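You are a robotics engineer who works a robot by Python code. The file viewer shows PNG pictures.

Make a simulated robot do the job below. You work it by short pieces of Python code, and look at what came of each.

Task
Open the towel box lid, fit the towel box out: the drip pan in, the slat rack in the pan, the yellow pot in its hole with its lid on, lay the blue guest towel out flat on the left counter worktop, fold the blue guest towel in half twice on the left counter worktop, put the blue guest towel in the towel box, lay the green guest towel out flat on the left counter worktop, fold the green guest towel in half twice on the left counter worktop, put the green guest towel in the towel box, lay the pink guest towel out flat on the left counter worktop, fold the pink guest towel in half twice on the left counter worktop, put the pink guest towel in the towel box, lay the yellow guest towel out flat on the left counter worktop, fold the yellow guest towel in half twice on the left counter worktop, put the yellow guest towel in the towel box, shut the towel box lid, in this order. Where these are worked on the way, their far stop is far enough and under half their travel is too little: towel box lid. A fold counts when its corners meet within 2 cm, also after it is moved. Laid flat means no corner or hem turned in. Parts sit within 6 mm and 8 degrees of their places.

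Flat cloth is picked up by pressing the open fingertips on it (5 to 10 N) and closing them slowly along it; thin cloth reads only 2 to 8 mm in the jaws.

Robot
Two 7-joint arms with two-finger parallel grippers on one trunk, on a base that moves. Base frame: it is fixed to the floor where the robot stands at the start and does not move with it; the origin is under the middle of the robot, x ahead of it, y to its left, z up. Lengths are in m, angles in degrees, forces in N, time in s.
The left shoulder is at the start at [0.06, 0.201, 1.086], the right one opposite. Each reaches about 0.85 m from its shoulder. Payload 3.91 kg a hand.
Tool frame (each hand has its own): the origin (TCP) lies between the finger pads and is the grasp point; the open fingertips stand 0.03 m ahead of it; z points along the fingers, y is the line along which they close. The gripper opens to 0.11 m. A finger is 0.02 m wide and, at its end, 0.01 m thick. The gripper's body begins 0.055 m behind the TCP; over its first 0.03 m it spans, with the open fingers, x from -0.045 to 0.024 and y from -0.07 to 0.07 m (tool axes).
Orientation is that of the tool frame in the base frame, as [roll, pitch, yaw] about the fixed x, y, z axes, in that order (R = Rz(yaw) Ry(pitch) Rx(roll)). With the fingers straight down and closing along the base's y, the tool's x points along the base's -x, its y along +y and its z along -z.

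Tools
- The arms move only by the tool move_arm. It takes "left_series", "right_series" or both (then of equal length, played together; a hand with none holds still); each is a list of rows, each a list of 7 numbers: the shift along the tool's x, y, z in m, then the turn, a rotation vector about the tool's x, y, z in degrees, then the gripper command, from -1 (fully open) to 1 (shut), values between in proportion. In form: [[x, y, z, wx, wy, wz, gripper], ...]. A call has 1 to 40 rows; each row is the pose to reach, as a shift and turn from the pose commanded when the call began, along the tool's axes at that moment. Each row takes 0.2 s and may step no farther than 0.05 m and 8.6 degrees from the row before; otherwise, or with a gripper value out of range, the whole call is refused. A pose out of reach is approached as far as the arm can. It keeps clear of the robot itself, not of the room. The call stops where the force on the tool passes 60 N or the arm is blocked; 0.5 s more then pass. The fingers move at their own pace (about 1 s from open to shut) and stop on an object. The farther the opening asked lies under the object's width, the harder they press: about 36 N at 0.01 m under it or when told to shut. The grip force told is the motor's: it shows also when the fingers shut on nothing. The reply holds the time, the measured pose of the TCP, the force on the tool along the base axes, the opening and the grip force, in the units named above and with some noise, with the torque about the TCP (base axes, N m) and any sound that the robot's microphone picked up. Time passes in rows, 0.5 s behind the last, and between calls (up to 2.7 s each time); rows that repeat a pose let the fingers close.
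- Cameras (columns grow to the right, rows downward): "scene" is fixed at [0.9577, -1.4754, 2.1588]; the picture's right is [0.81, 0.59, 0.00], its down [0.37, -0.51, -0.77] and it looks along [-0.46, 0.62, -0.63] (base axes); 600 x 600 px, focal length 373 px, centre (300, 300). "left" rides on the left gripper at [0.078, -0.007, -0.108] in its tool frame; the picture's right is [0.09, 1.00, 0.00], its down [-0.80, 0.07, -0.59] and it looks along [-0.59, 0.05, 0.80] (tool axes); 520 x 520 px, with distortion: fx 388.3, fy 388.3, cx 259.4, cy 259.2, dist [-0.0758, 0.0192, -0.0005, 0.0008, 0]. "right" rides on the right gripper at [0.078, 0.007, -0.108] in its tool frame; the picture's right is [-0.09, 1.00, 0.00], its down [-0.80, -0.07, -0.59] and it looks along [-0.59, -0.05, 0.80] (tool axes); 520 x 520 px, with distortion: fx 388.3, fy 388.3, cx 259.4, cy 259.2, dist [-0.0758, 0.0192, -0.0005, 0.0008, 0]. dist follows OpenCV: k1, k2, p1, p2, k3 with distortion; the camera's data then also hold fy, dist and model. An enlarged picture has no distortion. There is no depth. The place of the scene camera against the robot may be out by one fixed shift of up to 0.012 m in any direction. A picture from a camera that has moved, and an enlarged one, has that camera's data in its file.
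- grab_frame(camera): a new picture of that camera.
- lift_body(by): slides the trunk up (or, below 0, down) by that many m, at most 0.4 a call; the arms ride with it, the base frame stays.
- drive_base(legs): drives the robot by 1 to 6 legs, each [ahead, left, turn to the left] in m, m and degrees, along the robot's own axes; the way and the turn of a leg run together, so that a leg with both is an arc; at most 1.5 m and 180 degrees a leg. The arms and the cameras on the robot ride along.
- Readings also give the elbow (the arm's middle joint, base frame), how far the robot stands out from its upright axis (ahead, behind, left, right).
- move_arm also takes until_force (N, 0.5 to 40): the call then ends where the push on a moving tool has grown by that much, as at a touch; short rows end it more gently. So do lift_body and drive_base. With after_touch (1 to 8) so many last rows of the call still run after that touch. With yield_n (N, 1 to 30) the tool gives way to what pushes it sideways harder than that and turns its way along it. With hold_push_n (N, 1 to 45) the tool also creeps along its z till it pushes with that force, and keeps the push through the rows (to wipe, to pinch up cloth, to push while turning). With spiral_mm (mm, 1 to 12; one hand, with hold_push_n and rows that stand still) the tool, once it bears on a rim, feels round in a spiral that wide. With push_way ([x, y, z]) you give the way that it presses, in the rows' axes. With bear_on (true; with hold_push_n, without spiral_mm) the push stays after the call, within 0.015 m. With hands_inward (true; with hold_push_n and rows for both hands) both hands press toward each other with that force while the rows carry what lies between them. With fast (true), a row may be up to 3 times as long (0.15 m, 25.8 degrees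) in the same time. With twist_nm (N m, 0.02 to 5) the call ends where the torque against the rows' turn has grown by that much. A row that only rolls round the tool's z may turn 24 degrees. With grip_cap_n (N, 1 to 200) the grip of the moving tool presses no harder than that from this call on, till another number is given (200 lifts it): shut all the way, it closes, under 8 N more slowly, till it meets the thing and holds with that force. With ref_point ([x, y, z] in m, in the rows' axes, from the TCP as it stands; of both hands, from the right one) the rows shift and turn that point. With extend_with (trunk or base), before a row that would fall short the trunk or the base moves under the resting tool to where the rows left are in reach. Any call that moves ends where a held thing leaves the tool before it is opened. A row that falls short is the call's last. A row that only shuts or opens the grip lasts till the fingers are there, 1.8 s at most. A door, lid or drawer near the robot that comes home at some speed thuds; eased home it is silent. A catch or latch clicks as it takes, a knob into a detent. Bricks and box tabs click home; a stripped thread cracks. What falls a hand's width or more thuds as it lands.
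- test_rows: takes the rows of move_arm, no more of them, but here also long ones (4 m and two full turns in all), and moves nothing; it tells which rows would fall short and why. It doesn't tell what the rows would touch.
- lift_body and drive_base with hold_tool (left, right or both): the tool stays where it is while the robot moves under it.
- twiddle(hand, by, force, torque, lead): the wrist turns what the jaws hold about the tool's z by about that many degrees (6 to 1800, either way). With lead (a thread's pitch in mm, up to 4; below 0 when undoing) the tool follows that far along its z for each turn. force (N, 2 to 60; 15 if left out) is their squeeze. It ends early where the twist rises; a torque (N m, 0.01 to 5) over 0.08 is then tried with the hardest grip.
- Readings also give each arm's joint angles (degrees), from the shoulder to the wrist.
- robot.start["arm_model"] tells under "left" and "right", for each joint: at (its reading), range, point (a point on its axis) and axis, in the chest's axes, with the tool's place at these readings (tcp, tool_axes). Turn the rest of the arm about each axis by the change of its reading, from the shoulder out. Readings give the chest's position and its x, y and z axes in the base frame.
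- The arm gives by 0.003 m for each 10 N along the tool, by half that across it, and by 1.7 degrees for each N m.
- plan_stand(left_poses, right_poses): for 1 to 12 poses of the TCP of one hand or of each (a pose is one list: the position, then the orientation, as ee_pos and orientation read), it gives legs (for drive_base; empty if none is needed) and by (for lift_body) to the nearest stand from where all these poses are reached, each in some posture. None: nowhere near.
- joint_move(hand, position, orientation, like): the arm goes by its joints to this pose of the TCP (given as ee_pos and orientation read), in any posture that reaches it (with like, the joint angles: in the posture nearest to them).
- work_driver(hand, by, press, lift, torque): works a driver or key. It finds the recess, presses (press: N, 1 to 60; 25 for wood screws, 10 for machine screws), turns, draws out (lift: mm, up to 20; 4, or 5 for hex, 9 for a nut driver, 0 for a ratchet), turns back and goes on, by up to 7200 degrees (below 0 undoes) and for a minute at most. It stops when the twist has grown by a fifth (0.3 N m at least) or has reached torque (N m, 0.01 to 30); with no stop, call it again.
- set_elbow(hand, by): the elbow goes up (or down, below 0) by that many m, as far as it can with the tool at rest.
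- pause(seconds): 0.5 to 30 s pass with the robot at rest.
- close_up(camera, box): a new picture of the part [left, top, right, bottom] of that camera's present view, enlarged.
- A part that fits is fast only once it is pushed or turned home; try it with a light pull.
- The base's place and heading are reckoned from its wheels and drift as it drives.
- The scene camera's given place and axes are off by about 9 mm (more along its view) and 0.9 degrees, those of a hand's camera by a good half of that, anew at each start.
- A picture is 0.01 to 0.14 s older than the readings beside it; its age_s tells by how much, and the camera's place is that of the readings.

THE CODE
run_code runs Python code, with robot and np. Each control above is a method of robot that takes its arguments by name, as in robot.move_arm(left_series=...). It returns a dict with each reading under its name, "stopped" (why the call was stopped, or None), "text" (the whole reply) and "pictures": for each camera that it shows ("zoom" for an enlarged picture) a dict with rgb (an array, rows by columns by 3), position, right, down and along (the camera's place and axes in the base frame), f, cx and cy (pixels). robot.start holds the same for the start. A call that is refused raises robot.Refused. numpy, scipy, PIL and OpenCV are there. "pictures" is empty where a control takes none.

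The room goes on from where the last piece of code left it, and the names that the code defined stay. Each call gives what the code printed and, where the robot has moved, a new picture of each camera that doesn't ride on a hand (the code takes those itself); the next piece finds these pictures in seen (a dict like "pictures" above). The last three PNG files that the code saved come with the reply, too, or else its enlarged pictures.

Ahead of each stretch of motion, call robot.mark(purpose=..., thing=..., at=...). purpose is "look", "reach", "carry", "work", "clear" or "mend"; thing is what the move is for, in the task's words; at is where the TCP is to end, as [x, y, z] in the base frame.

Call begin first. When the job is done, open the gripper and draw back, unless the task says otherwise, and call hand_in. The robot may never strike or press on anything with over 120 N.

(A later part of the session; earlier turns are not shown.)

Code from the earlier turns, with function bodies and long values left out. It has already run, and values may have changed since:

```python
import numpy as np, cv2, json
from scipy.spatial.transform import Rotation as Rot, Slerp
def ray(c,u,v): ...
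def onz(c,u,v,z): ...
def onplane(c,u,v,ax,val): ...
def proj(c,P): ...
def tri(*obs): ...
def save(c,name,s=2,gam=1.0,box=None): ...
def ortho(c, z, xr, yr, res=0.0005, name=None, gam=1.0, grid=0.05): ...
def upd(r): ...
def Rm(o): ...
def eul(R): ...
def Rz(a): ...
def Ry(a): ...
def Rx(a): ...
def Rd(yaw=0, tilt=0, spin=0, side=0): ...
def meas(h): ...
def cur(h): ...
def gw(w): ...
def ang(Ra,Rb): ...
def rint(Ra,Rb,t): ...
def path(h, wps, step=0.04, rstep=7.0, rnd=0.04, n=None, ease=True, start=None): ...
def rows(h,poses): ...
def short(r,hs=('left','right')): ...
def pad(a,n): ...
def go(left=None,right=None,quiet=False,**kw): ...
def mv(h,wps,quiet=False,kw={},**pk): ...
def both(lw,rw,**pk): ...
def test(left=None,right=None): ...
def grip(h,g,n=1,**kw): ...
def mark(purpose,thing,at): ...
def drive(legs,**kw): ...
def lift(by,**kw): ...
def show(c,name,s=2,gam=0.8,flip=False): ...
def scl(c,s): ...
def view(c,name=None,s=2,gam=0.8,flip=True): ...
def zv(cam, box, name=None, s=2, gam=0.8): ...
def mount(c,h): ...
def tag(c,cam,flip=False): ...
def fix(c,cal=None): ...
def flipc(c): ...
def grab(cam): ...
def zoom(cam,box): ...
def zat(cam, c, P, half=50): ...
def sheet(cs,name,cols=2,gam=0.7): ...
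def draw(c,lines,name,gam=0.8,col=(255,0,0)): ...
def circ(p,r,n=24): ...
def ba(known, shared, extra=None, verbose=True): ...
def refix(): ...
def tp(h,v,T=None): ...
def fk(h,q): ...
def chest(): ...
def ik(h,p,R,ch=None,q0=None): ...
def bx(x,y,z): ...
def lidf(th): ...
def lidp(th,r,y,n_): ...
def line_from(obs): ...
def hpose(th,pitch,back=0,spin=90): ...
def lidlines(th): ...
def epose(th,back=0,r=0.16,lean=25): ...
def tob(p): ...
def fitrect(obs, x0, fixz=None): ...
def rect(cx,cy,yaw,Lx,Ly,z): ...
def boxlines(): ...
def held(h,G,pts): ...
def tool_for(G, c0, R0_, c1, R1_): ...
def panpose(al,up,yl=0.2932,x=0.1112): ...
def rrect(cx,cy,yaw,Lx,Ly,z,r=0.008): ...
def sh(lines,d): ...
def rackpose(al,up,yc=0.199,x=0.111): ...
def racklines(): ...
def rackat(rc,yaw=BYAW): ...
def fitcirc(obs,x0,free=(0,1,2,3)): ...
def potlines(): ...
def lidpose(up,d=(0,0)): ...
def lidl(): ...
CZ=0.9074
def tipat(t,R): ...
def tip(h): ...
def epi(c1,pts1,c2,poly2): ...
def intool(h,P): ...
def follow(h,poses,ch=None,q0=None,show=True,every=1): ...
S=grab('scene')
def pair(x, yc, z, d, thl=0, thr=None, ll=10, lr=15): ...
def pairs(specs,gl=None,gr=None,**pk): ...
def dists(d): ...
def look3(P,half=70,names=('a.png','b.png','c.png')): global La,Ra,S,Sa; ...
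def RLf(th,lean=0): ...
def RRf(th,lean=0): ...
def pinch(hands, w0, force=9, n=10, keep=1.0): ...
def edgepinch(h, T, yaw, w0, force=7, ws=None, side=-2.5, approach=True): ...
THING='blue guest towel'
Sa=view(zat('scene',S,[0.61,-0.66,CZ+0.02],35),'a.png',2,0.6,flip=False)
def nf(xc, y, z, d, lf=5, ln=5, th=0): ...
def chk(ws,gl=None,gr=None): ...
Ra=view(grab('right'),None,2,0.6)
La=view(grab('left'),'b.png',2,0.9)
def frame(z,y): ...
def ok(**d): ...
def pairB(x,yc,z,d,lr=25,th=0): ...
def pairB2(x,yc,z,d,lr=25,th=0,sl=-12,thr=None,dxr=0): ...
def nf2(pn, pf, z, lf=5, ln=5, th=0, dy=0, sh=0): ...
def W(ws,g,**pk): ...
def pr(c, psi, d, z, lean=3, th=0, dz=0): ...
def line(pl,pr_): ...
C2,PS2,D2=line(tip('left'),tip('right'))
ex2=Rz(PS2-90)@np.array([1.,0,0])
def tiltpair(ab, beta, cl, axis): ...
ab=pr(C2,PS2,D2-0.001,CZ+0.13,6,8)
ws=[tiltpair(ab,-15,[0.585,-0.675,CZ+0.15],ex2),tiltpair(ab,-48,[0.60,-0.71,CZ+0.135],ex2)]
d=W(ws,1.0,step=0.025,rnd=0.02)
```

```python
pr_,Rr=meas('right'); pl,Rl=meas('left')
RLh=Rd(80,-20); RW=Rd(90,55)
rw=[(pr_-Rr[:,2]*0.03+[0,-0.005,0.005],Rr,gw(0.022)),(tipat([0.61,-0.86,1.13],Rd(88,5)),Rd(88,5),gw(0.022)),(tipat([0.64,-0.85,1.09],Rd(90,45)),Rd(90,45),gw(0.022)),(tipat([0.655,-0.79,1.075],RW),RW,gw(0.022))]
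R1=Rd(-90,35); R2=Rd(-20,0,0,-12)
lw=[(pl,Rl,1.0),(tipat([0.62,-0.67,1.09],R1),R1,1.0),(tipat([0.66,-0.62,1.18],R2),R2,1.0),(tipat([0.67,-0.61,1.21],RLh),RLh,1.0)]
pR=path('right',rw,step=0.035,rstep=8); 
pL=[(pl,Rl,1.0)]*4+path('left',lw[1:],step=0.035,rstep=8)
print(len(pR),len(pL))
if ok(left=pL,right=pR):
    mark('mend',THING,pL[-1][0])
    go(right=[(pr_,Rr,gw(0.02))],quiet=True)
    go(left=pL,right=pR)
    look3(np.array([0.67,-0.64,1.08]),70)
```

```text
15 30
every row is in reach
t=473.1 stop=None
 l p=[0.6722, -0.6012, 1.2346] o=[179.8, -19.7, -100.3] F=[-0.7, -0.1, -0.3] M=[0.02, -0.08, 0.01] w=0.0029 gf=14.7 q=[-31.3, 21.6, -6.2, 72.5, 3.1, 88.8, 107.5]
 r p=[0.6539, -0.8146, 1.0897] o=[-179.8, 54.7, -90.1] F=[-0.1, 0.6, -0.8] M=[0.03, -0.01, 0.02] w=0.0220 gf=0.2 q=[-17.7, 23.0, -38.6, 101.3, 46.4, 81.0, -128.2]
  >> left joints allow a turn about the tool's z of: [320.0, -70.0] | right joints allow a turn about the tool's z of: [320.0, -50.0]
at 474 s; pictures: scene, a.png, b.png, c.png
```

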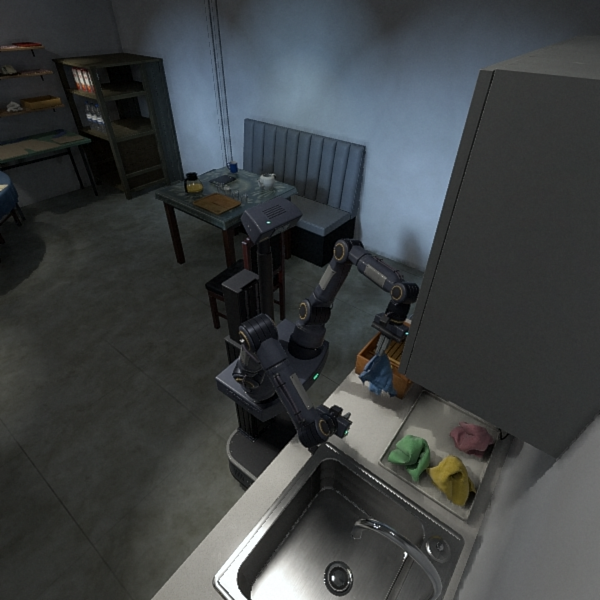

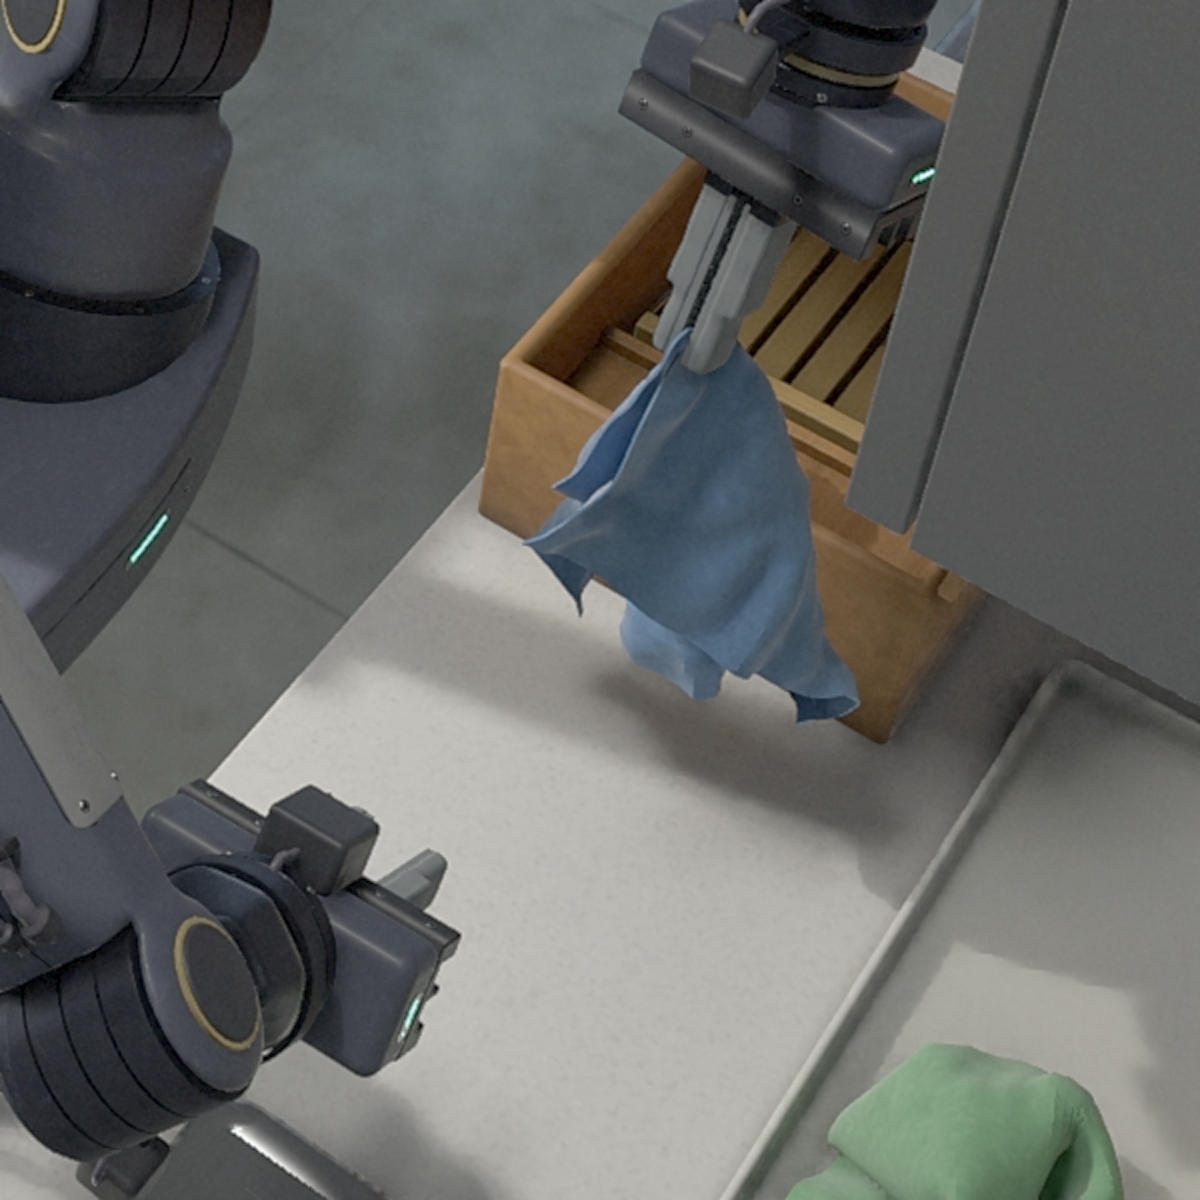

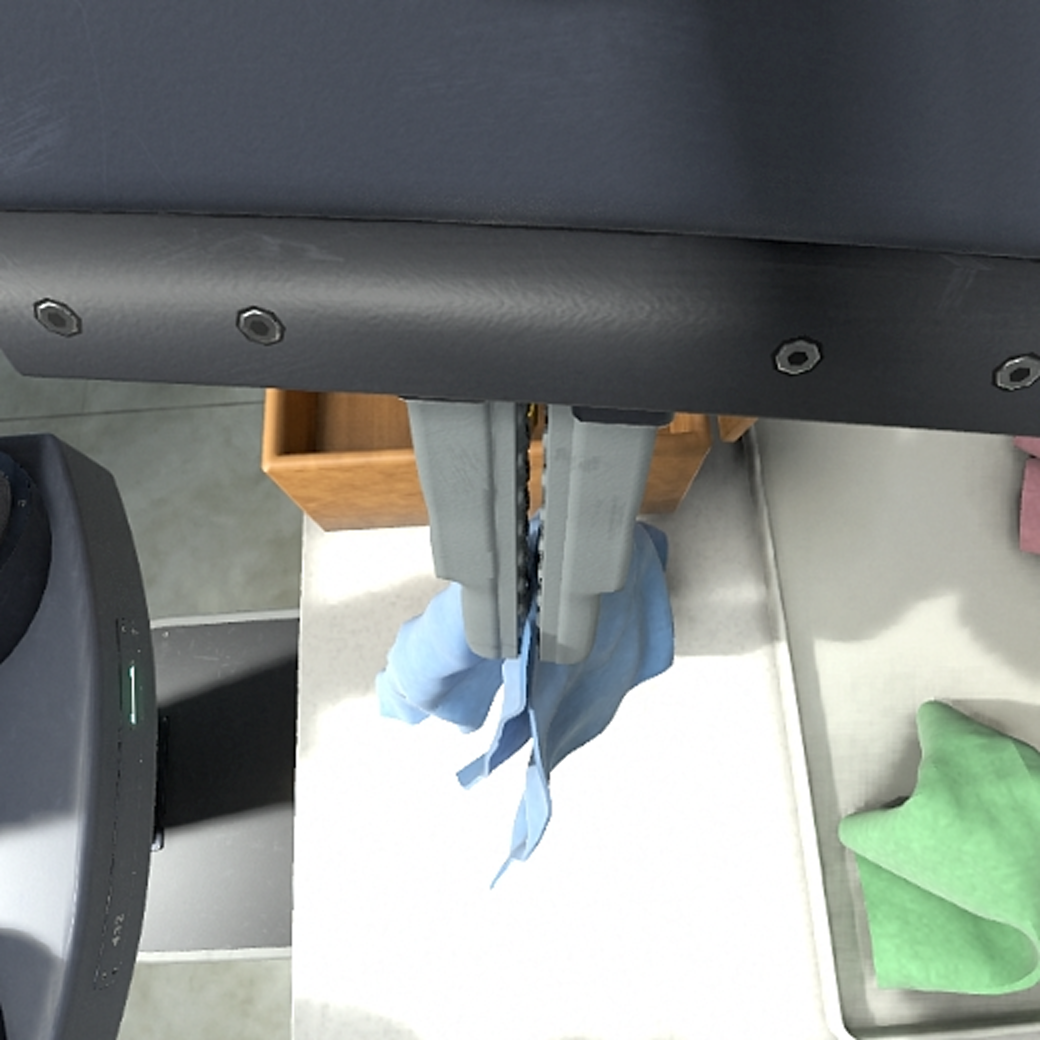

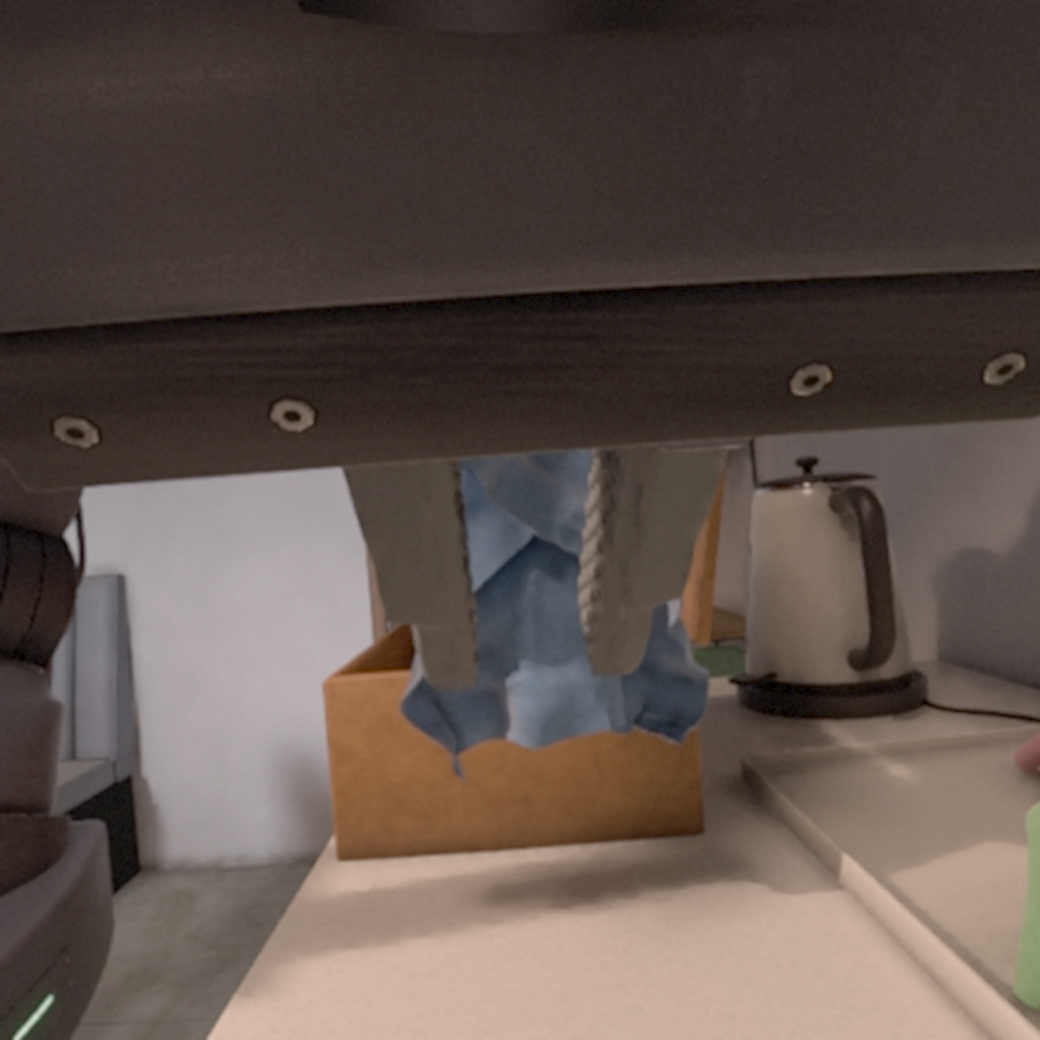

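```python
print('A',tri((La,491,889),(Sa,523,543)),'B',tri((La,457,775),(Sa,553,488)))
Sz=view(zat('scene',S,np.array([0.66,-0.66,1.12]),22),'a.png',2,0.6,flip=False)
Lz=zv('left',[400,640,680,920],'b.png',2,1.2)
print(tip('left'))
```

```text
A (array([ 0.6481, -0.6745,  1.1324]), [0.0027, 0.0027]) B (array([ 0.6427, -0.6427,  1.1328]), [0.0012, 0.0012])
[ 0.6703 -0.6111  1.2064]
at 477 s; pictures: a.png, b.png
```

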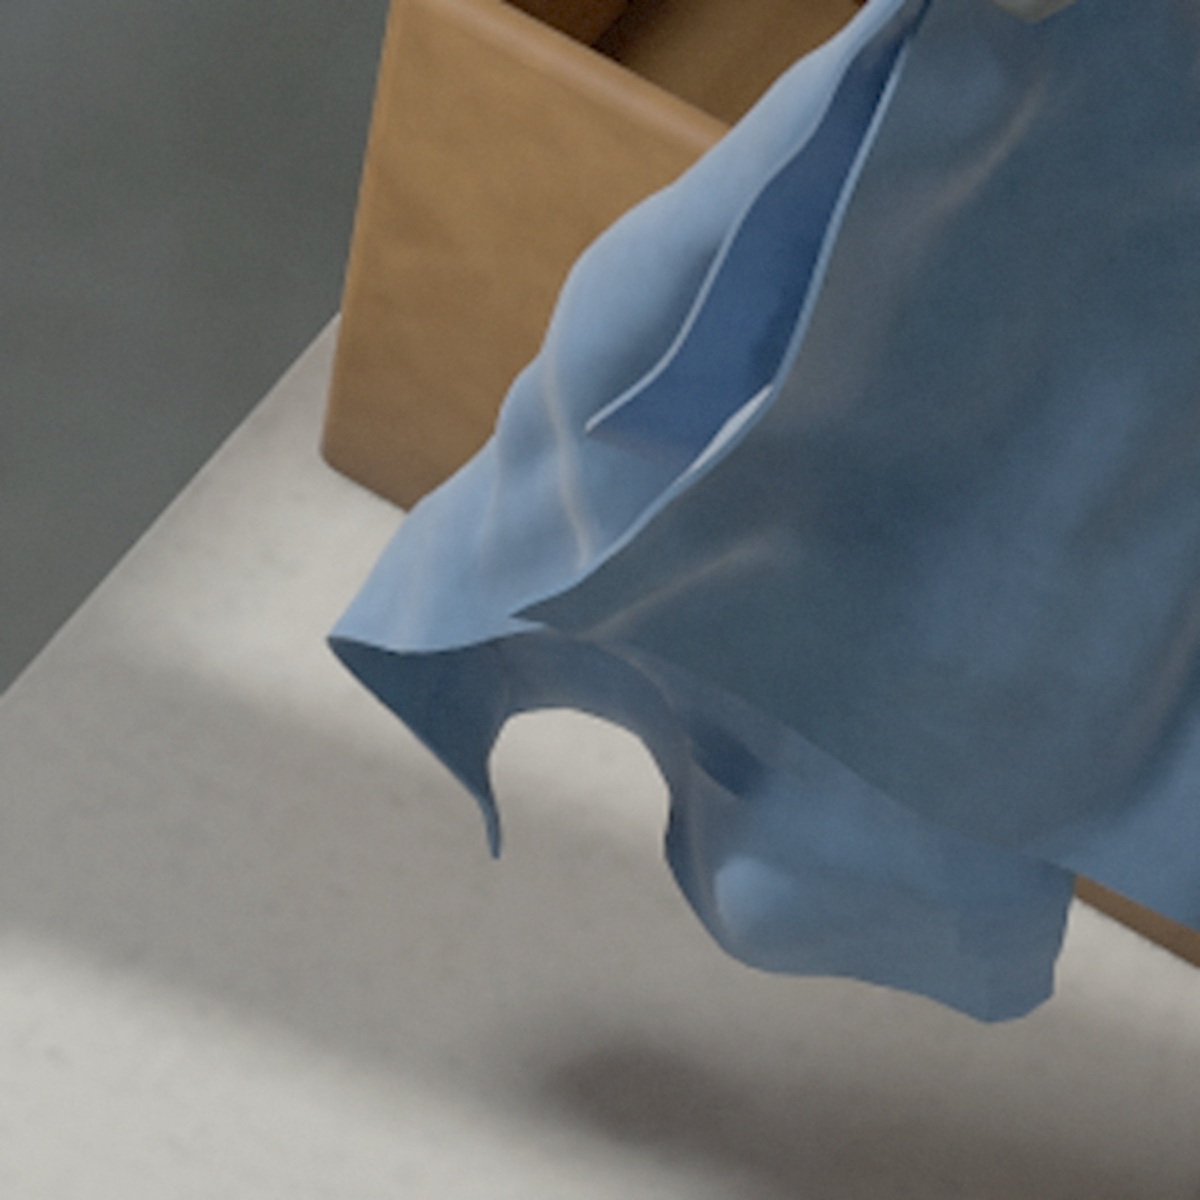

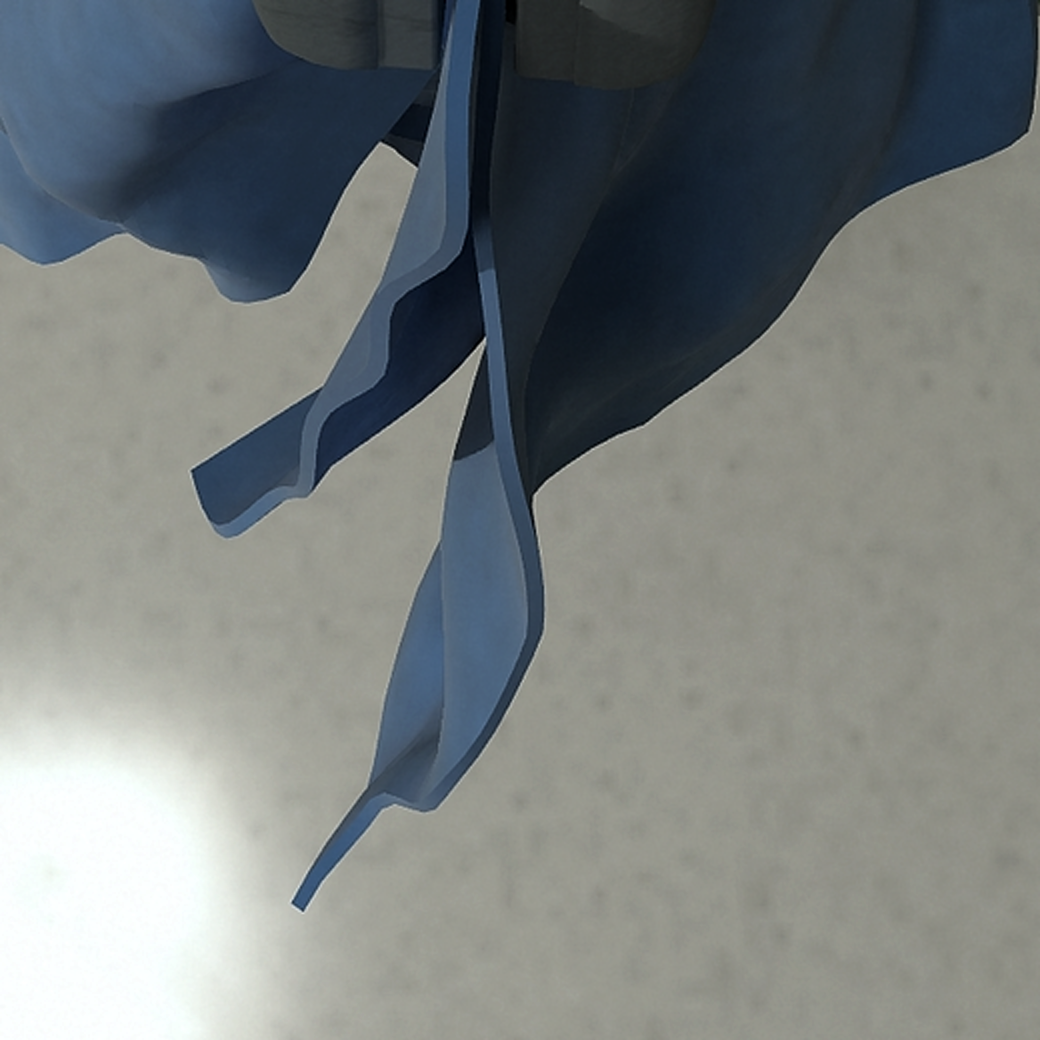

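```python
A=tri((Lz,298,908),(Sz,510,615)); print('A',A); print('B',tri((Lz,192,470),(Sz,585,432)))
print('top edge'); epi(Sz,[(580,577),(690,478),(780,380),(850,180)],Lz,[(298,908),(380,797),(432,805),(535,640),(520,520),(480,220)])
print('side edge'); epi(Sz,[(600,645),(700,697),(850,785),(1000,848)],Lz,[(298,908),(370,790),(400,630),(440,540),(533,492),(640,425),(760,335),(850,215),(1030,130)])
```

```text
A (array([ 0.6493, -0.6732,  1.1234]), [0.0029, 0.0029])
B (array([ 0.6427, -0.6398,  1.1215]), [0.0024, 0.0024])
top edge
(580, 577) [430. 805.] [ 0.658  -0.6667  1.129 ] [0.0001, 0.0001]
(690, 478) [517. 668.] [ 0.666  -0.6563  1.144 ] [0.0001, 0.0001]
(780, 380) [495. 334.] [ 0.6667 -0.6324  1.1405] [0.0, 0.0]
(850, 180) [480. 220.] [ 0.6675 -0.6256  1.1733] [0.0007, 0.0007]
side edge
(600, 645) [419. 587.] [ 0.6572 -0.6524  1.1003] [0.0, 0.0]
(700, 697) [544. 485.] [ 0.6691 -0.6452  1.0914] [0.0, 0.0]
(850, 785) [723. 363.] [ 0.6879 -0.6359  1.078 ] [0.0001, 0.0001]
(1000, 848) [856. 212.] [ 0.7047 -0.622   1.0633] [0.0002, 0.0002]
at 477 s; pictures: none, as the robot has not moved
```

```python
RG=Rd(60,50); T=np.array([0.658,-0.6565,1.116])
pre=tipat(T-RG[:,2]*0.04,RG)
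p=path('right',[(pre,RG,gw(0.02))],step=0.03)
if ok(right=p):
    mark('mend',THING,pre); go(right=p)
    Lz=zv('left',[300,620,720,1040],'b.png',2,1.1); Rz_=zv('right',[340,480,740,880],'c.png',2,0.6)
    S=grab('scene'); Sz=view(zat('scene',S,np.array([0.65,-0.67,1.12]),22),'a.png',2,0.6,flip=False)
```

```text
every row is in reach
t=478.2 stop=None
 r p=[0.6309, -0.7025, 1.1582] o=[-179.8, 50.1, -120.1] F=[0.3, -0.1, -0.9] M=[0.08, -0.02, 0.03] w=0.0220 gf=0.0 q=[-46.7, 0.3, -30.5, 118.1, 30.1, 36.2, -70.3]
  >> right joints allow a turn about the tool's z of: [240.0, -100.0]
at 478 s; pictures: scene, b.png, c.png, a.png
```

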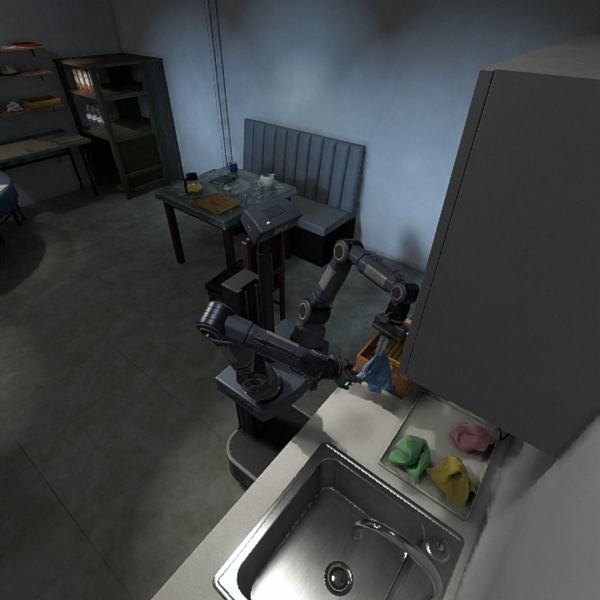

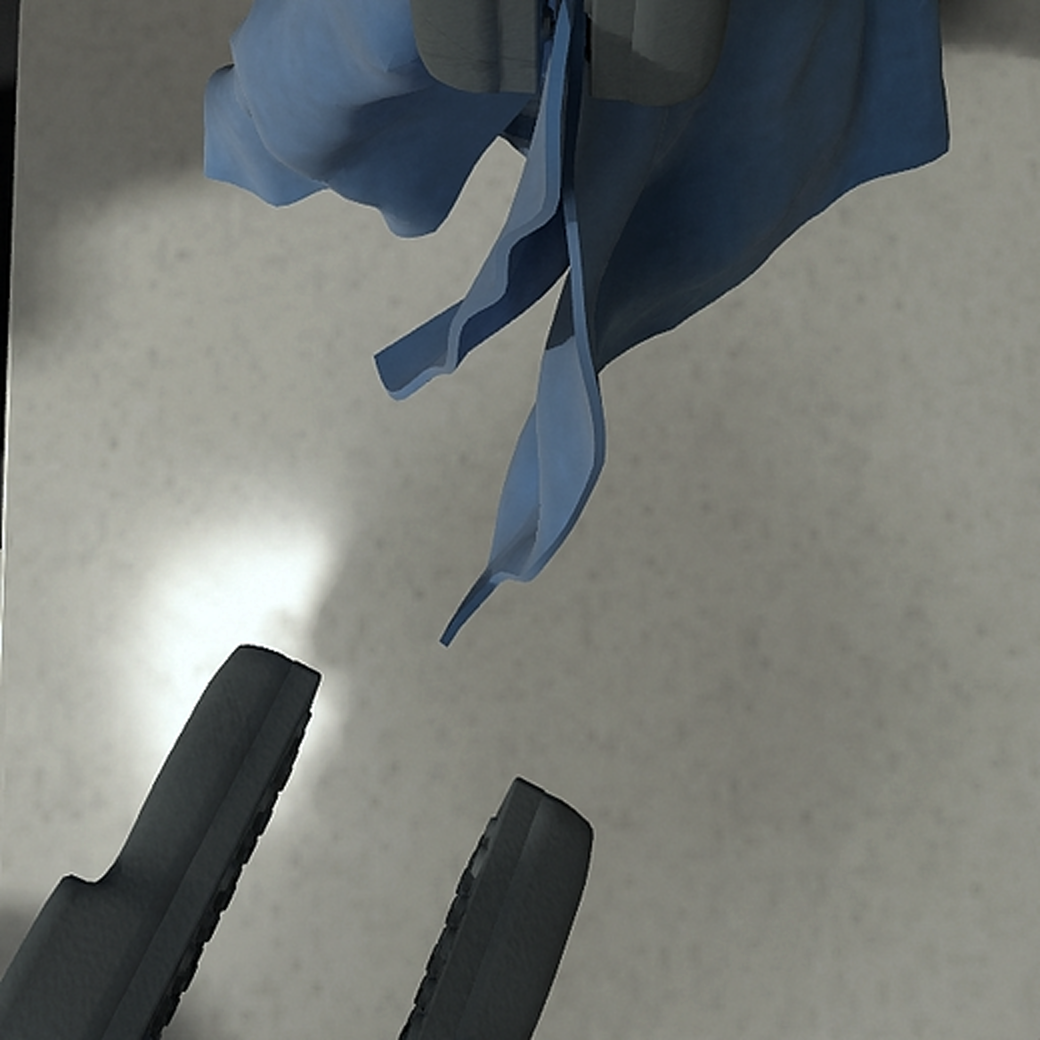

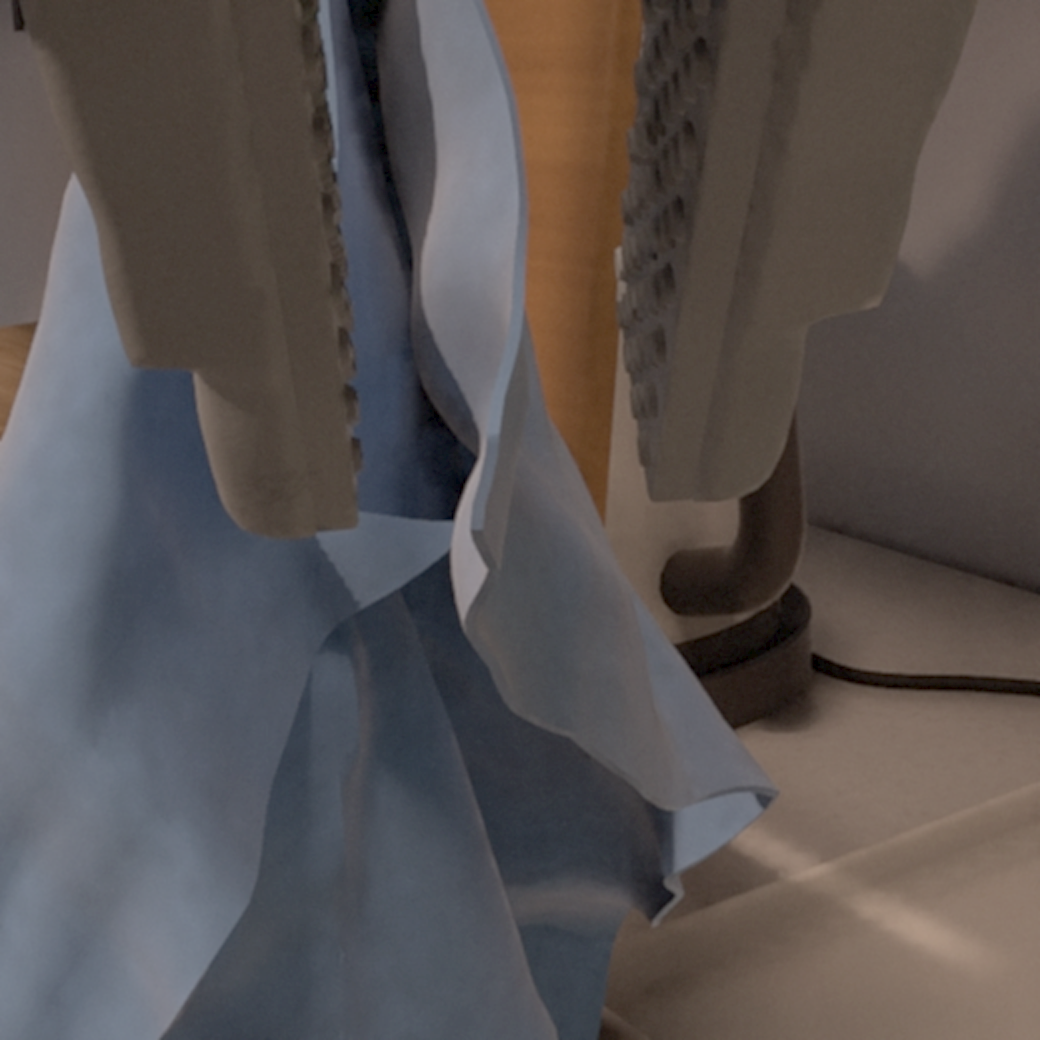

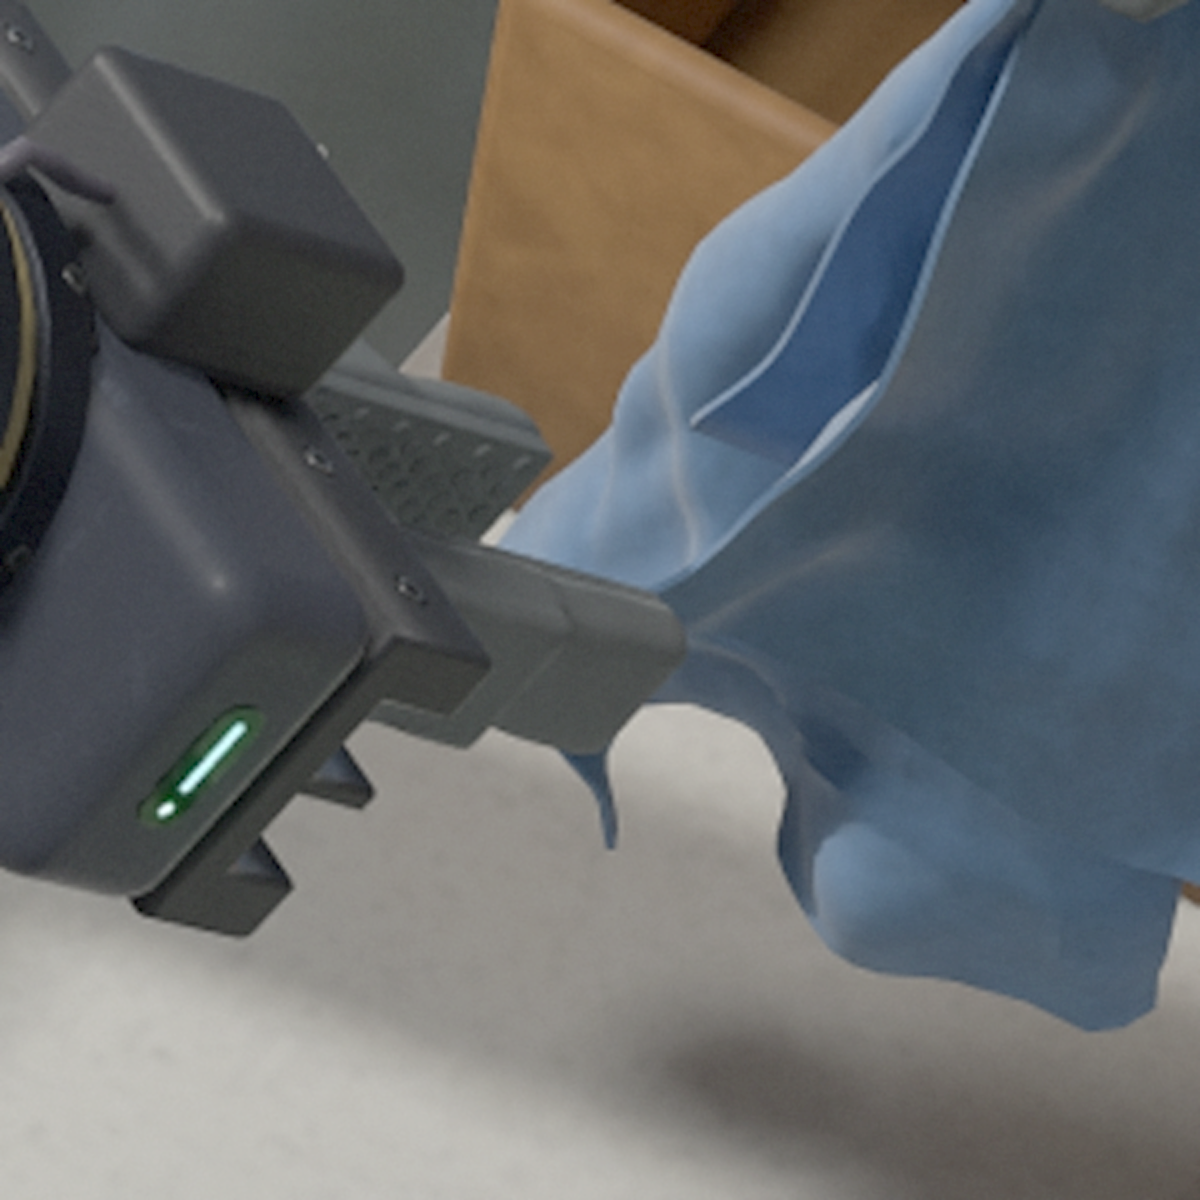

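```python
A=tri((Lz,445,644),(Rz_,477,530)); print(A)
def rel(h,P):
    p,R=meas(h); return (R.T@(np.array(P)-tip(h))*1000).round(1)
print(rel('right',A[0]))
for q in epi(Rz_,[(490,437),(520,310),(520,160)],Lz,[(445,644),(495,575),(530,578),(602,462),(598,380),(570,190)]): print(rel('right',q))
for q in epi(Rz_,[(490,570),(468,625),(515,712)],Lz,[(445,644),(490,570),(505,480),(540,400)]): print(rel('right',q))
```

```text
(array([ 0.6466, -0.6733,  1.126 ]), [0.0001, 0.0001])
[ 3.5  1.2 16. ]
(490, 437) [490. 582.] [ 0.653  -0.6664  1.132 ] [0.0, 0.0]
(520, 310) [530. 578.] [ 0.6582 -0.6651  1.1428] [0.0, 0.0]
(520, 160) [595. 474.] [ 0.6668 -0.6541  1.1555] [0.0001, 0.0001]
[-7.  -0.8 19.3]
[-17.7  -4.7  15.3]
[-36.4  -6.6  17.7]
(490, 570) [474. 596.] [ 0.6502 -0.6691  1.1208] [0.0, 0.0]
(468, 625) [502. 496.] [ 0.654  -0.6588  1.1124] [0.0, 0.0]
(515, 712) [487. 575.] [ 0.6513 -0.6689  1.1073] [0.0005, 0.0005]
[ 4.   0.2 23.6]
[ 3.5  2.1 37.3]
[13.8 -0.6 32.8]
at 478 s; pictures: none, as the robot has not moved
```

```python
p,R=cur('right'); p1=p+R@np.array([-0.003,-0.0005,0.034])
mark('mend',THING,p1)
go(right=path('right',[(p1,R,gw(0.02))],step=0.02)+[(p1,R,1.0)])
Lz=zv('left',[300,500,720,920],'b.png',2,1.1); Rz_=zv('right',[340,480,740,880],'c.png',2,0.6)
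```

```text
t=480.4 stop=None
 r p=[0.6455, -0.6787, 1.1384] o=[-179.9, 50.1, -120.1] F=[0.2, 0.2, -1.0] M=[0.06, -0.03, 0.0] w=0.0018 gf=36.0 q=[-45.7, 6.6, -29.2, 117.9, 38.9, 32.7, -77.4]
  >> right joints allow a turn about the tool's z of: [270.0, -100.0]
at 481 s; pictures: scene, b.png, c.png
```

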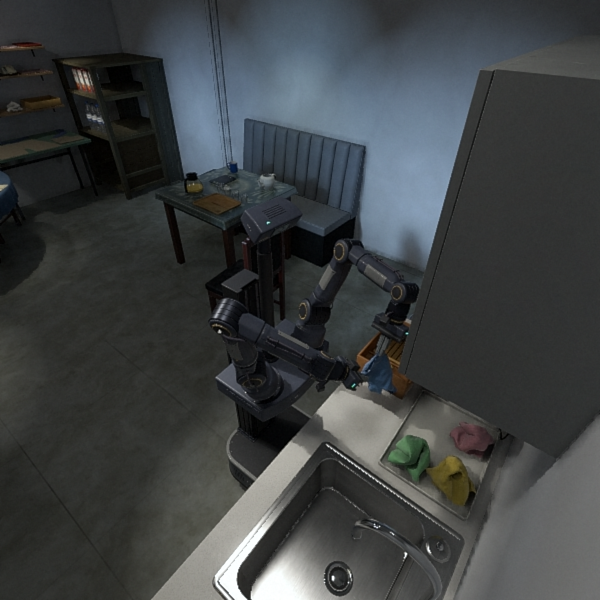

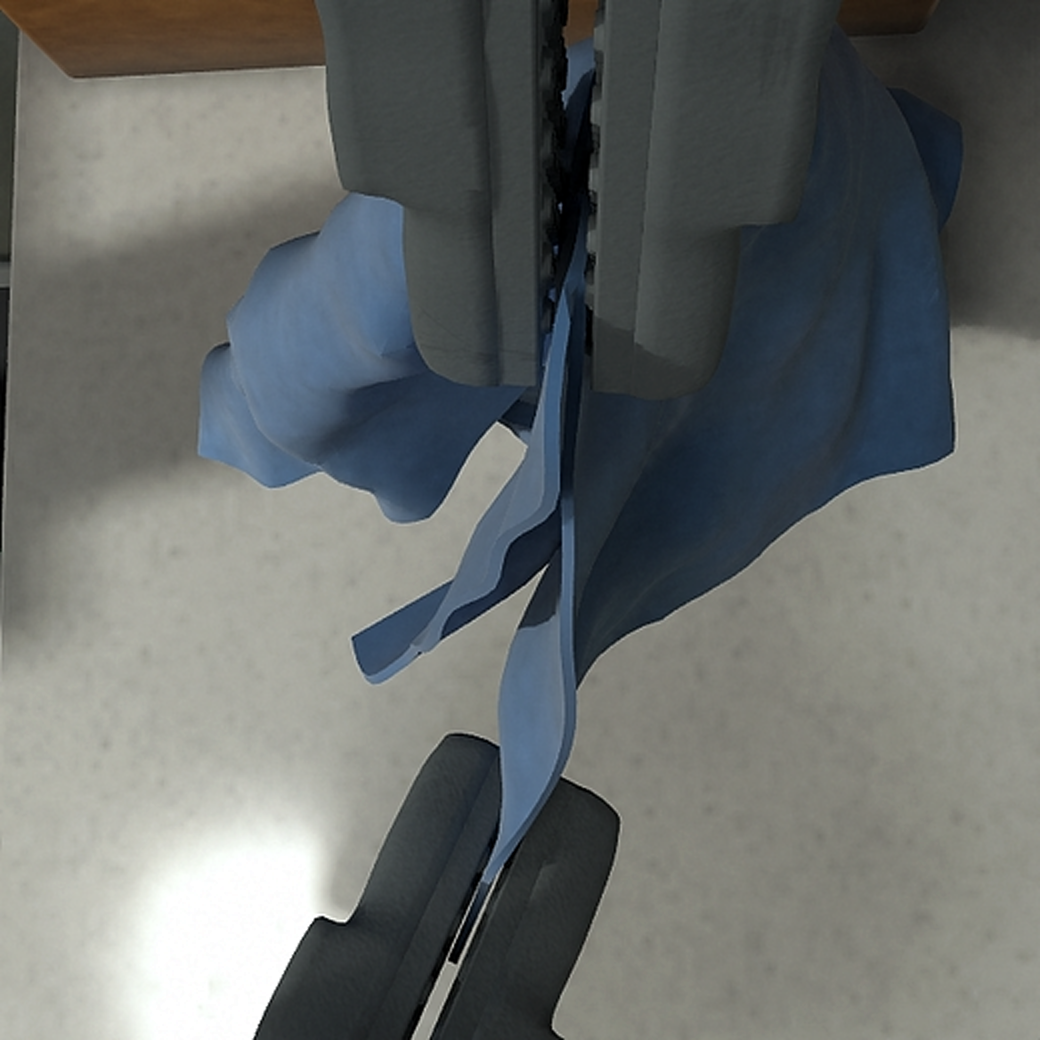

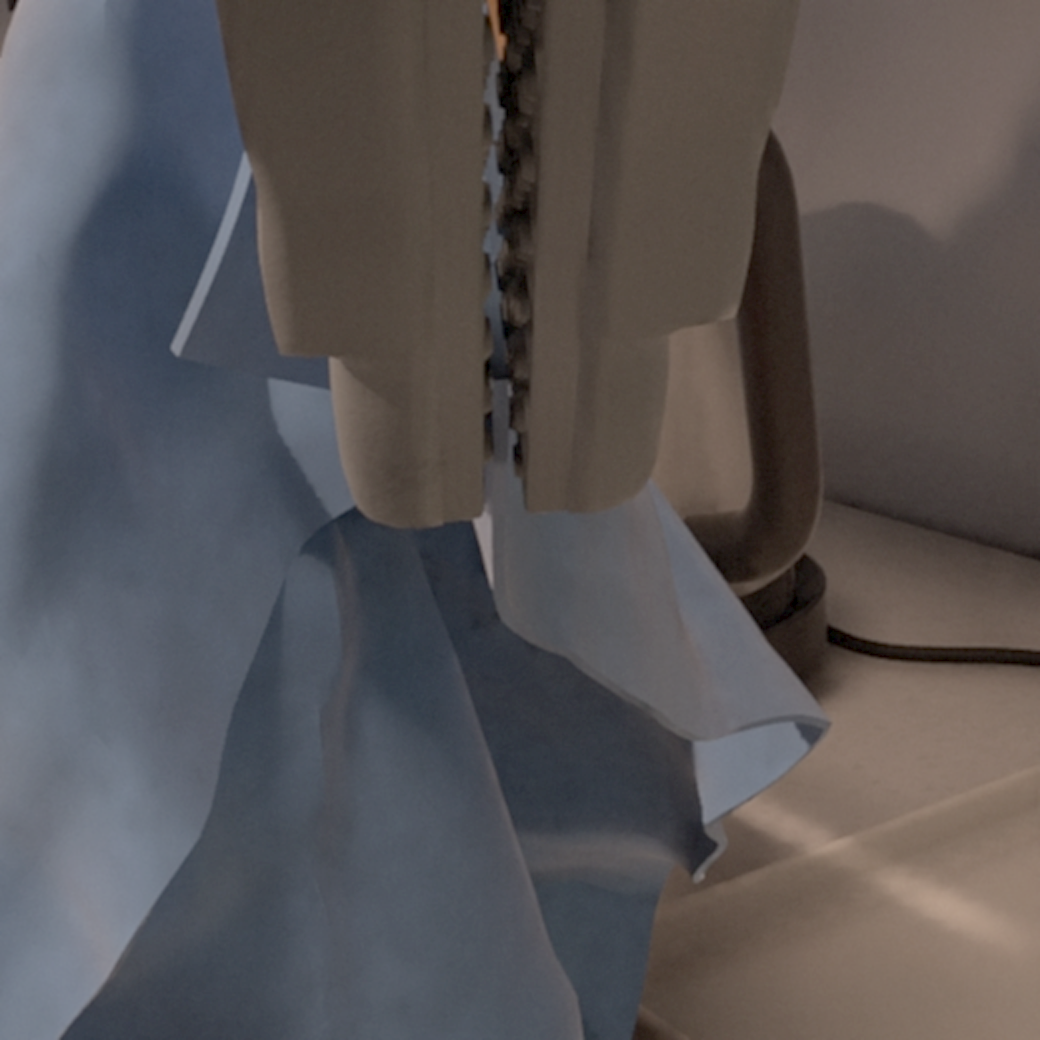

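```python
pl,Rl=cur('left'); pr_,Rr=cur('right')
RRh=Rd(130,-28); RLw=Rd(-50,52)
R1=Rd(55,-8); R2=Rd(-10,25)
lw=[(tipat([0.665,-0.585,1.235],R1),R1,gw(0.022)),(tipat([0.60,-0.53,1.19],R2),R2,gw(0.022)),(tipat([0.565,-0.60,1.075],RLw),RLw,gw(0.022))]
R3=Rd(80,25)
rw=[(tipat([0.665,-0.735,1.17],R3),R3,1.0),(tipat([0.68,-0.75,1.25],RRh),RRh,1.0)]
d=both(lw,rw,step=0.035,rstep=7.5)
print(len(d['left']))
if ok(**d):
    mark('mend',THING,d['right'][-1][0])
    go(left=[(pl,Rl,gw(0.022))],quiet=True)
    go(**d)
    look3(np.array([0.66,-0.70,1.08]),70)
```

```text
21
every row is in reach
t=486.9 stop=None
 l p=[0.5495, -0.581, 1.09] o=[-179.8, 51.8, 130.1] F=[-0.6, 0.1, 0.0] M=[0.01, -0.04, 0.05] w=0.0216 gf=0.0 q=[-56.2, -13.2, -28.9, 144.7, -12.7, 8.6, -16.6]
 r p=[0.6702, -0.7396, 1.2731] o=[-179.6, -28.0, -50.4] F=[0.4, -0.2, -0.3] M=[0.03, 0.05, -0.08] w=0.0018 gf=36.0 q=[-65.0, 23.6, -32.4, 74.4, -31.9, 91.7, -100.3]
  >> left joints allow a turn about the tool's z of: [220.0, -270.0] | right joints allow a turn about the tool's z of: [330.0, -70.0]
at 488 s; pictures: scene, a.png, b.png, c.png
```

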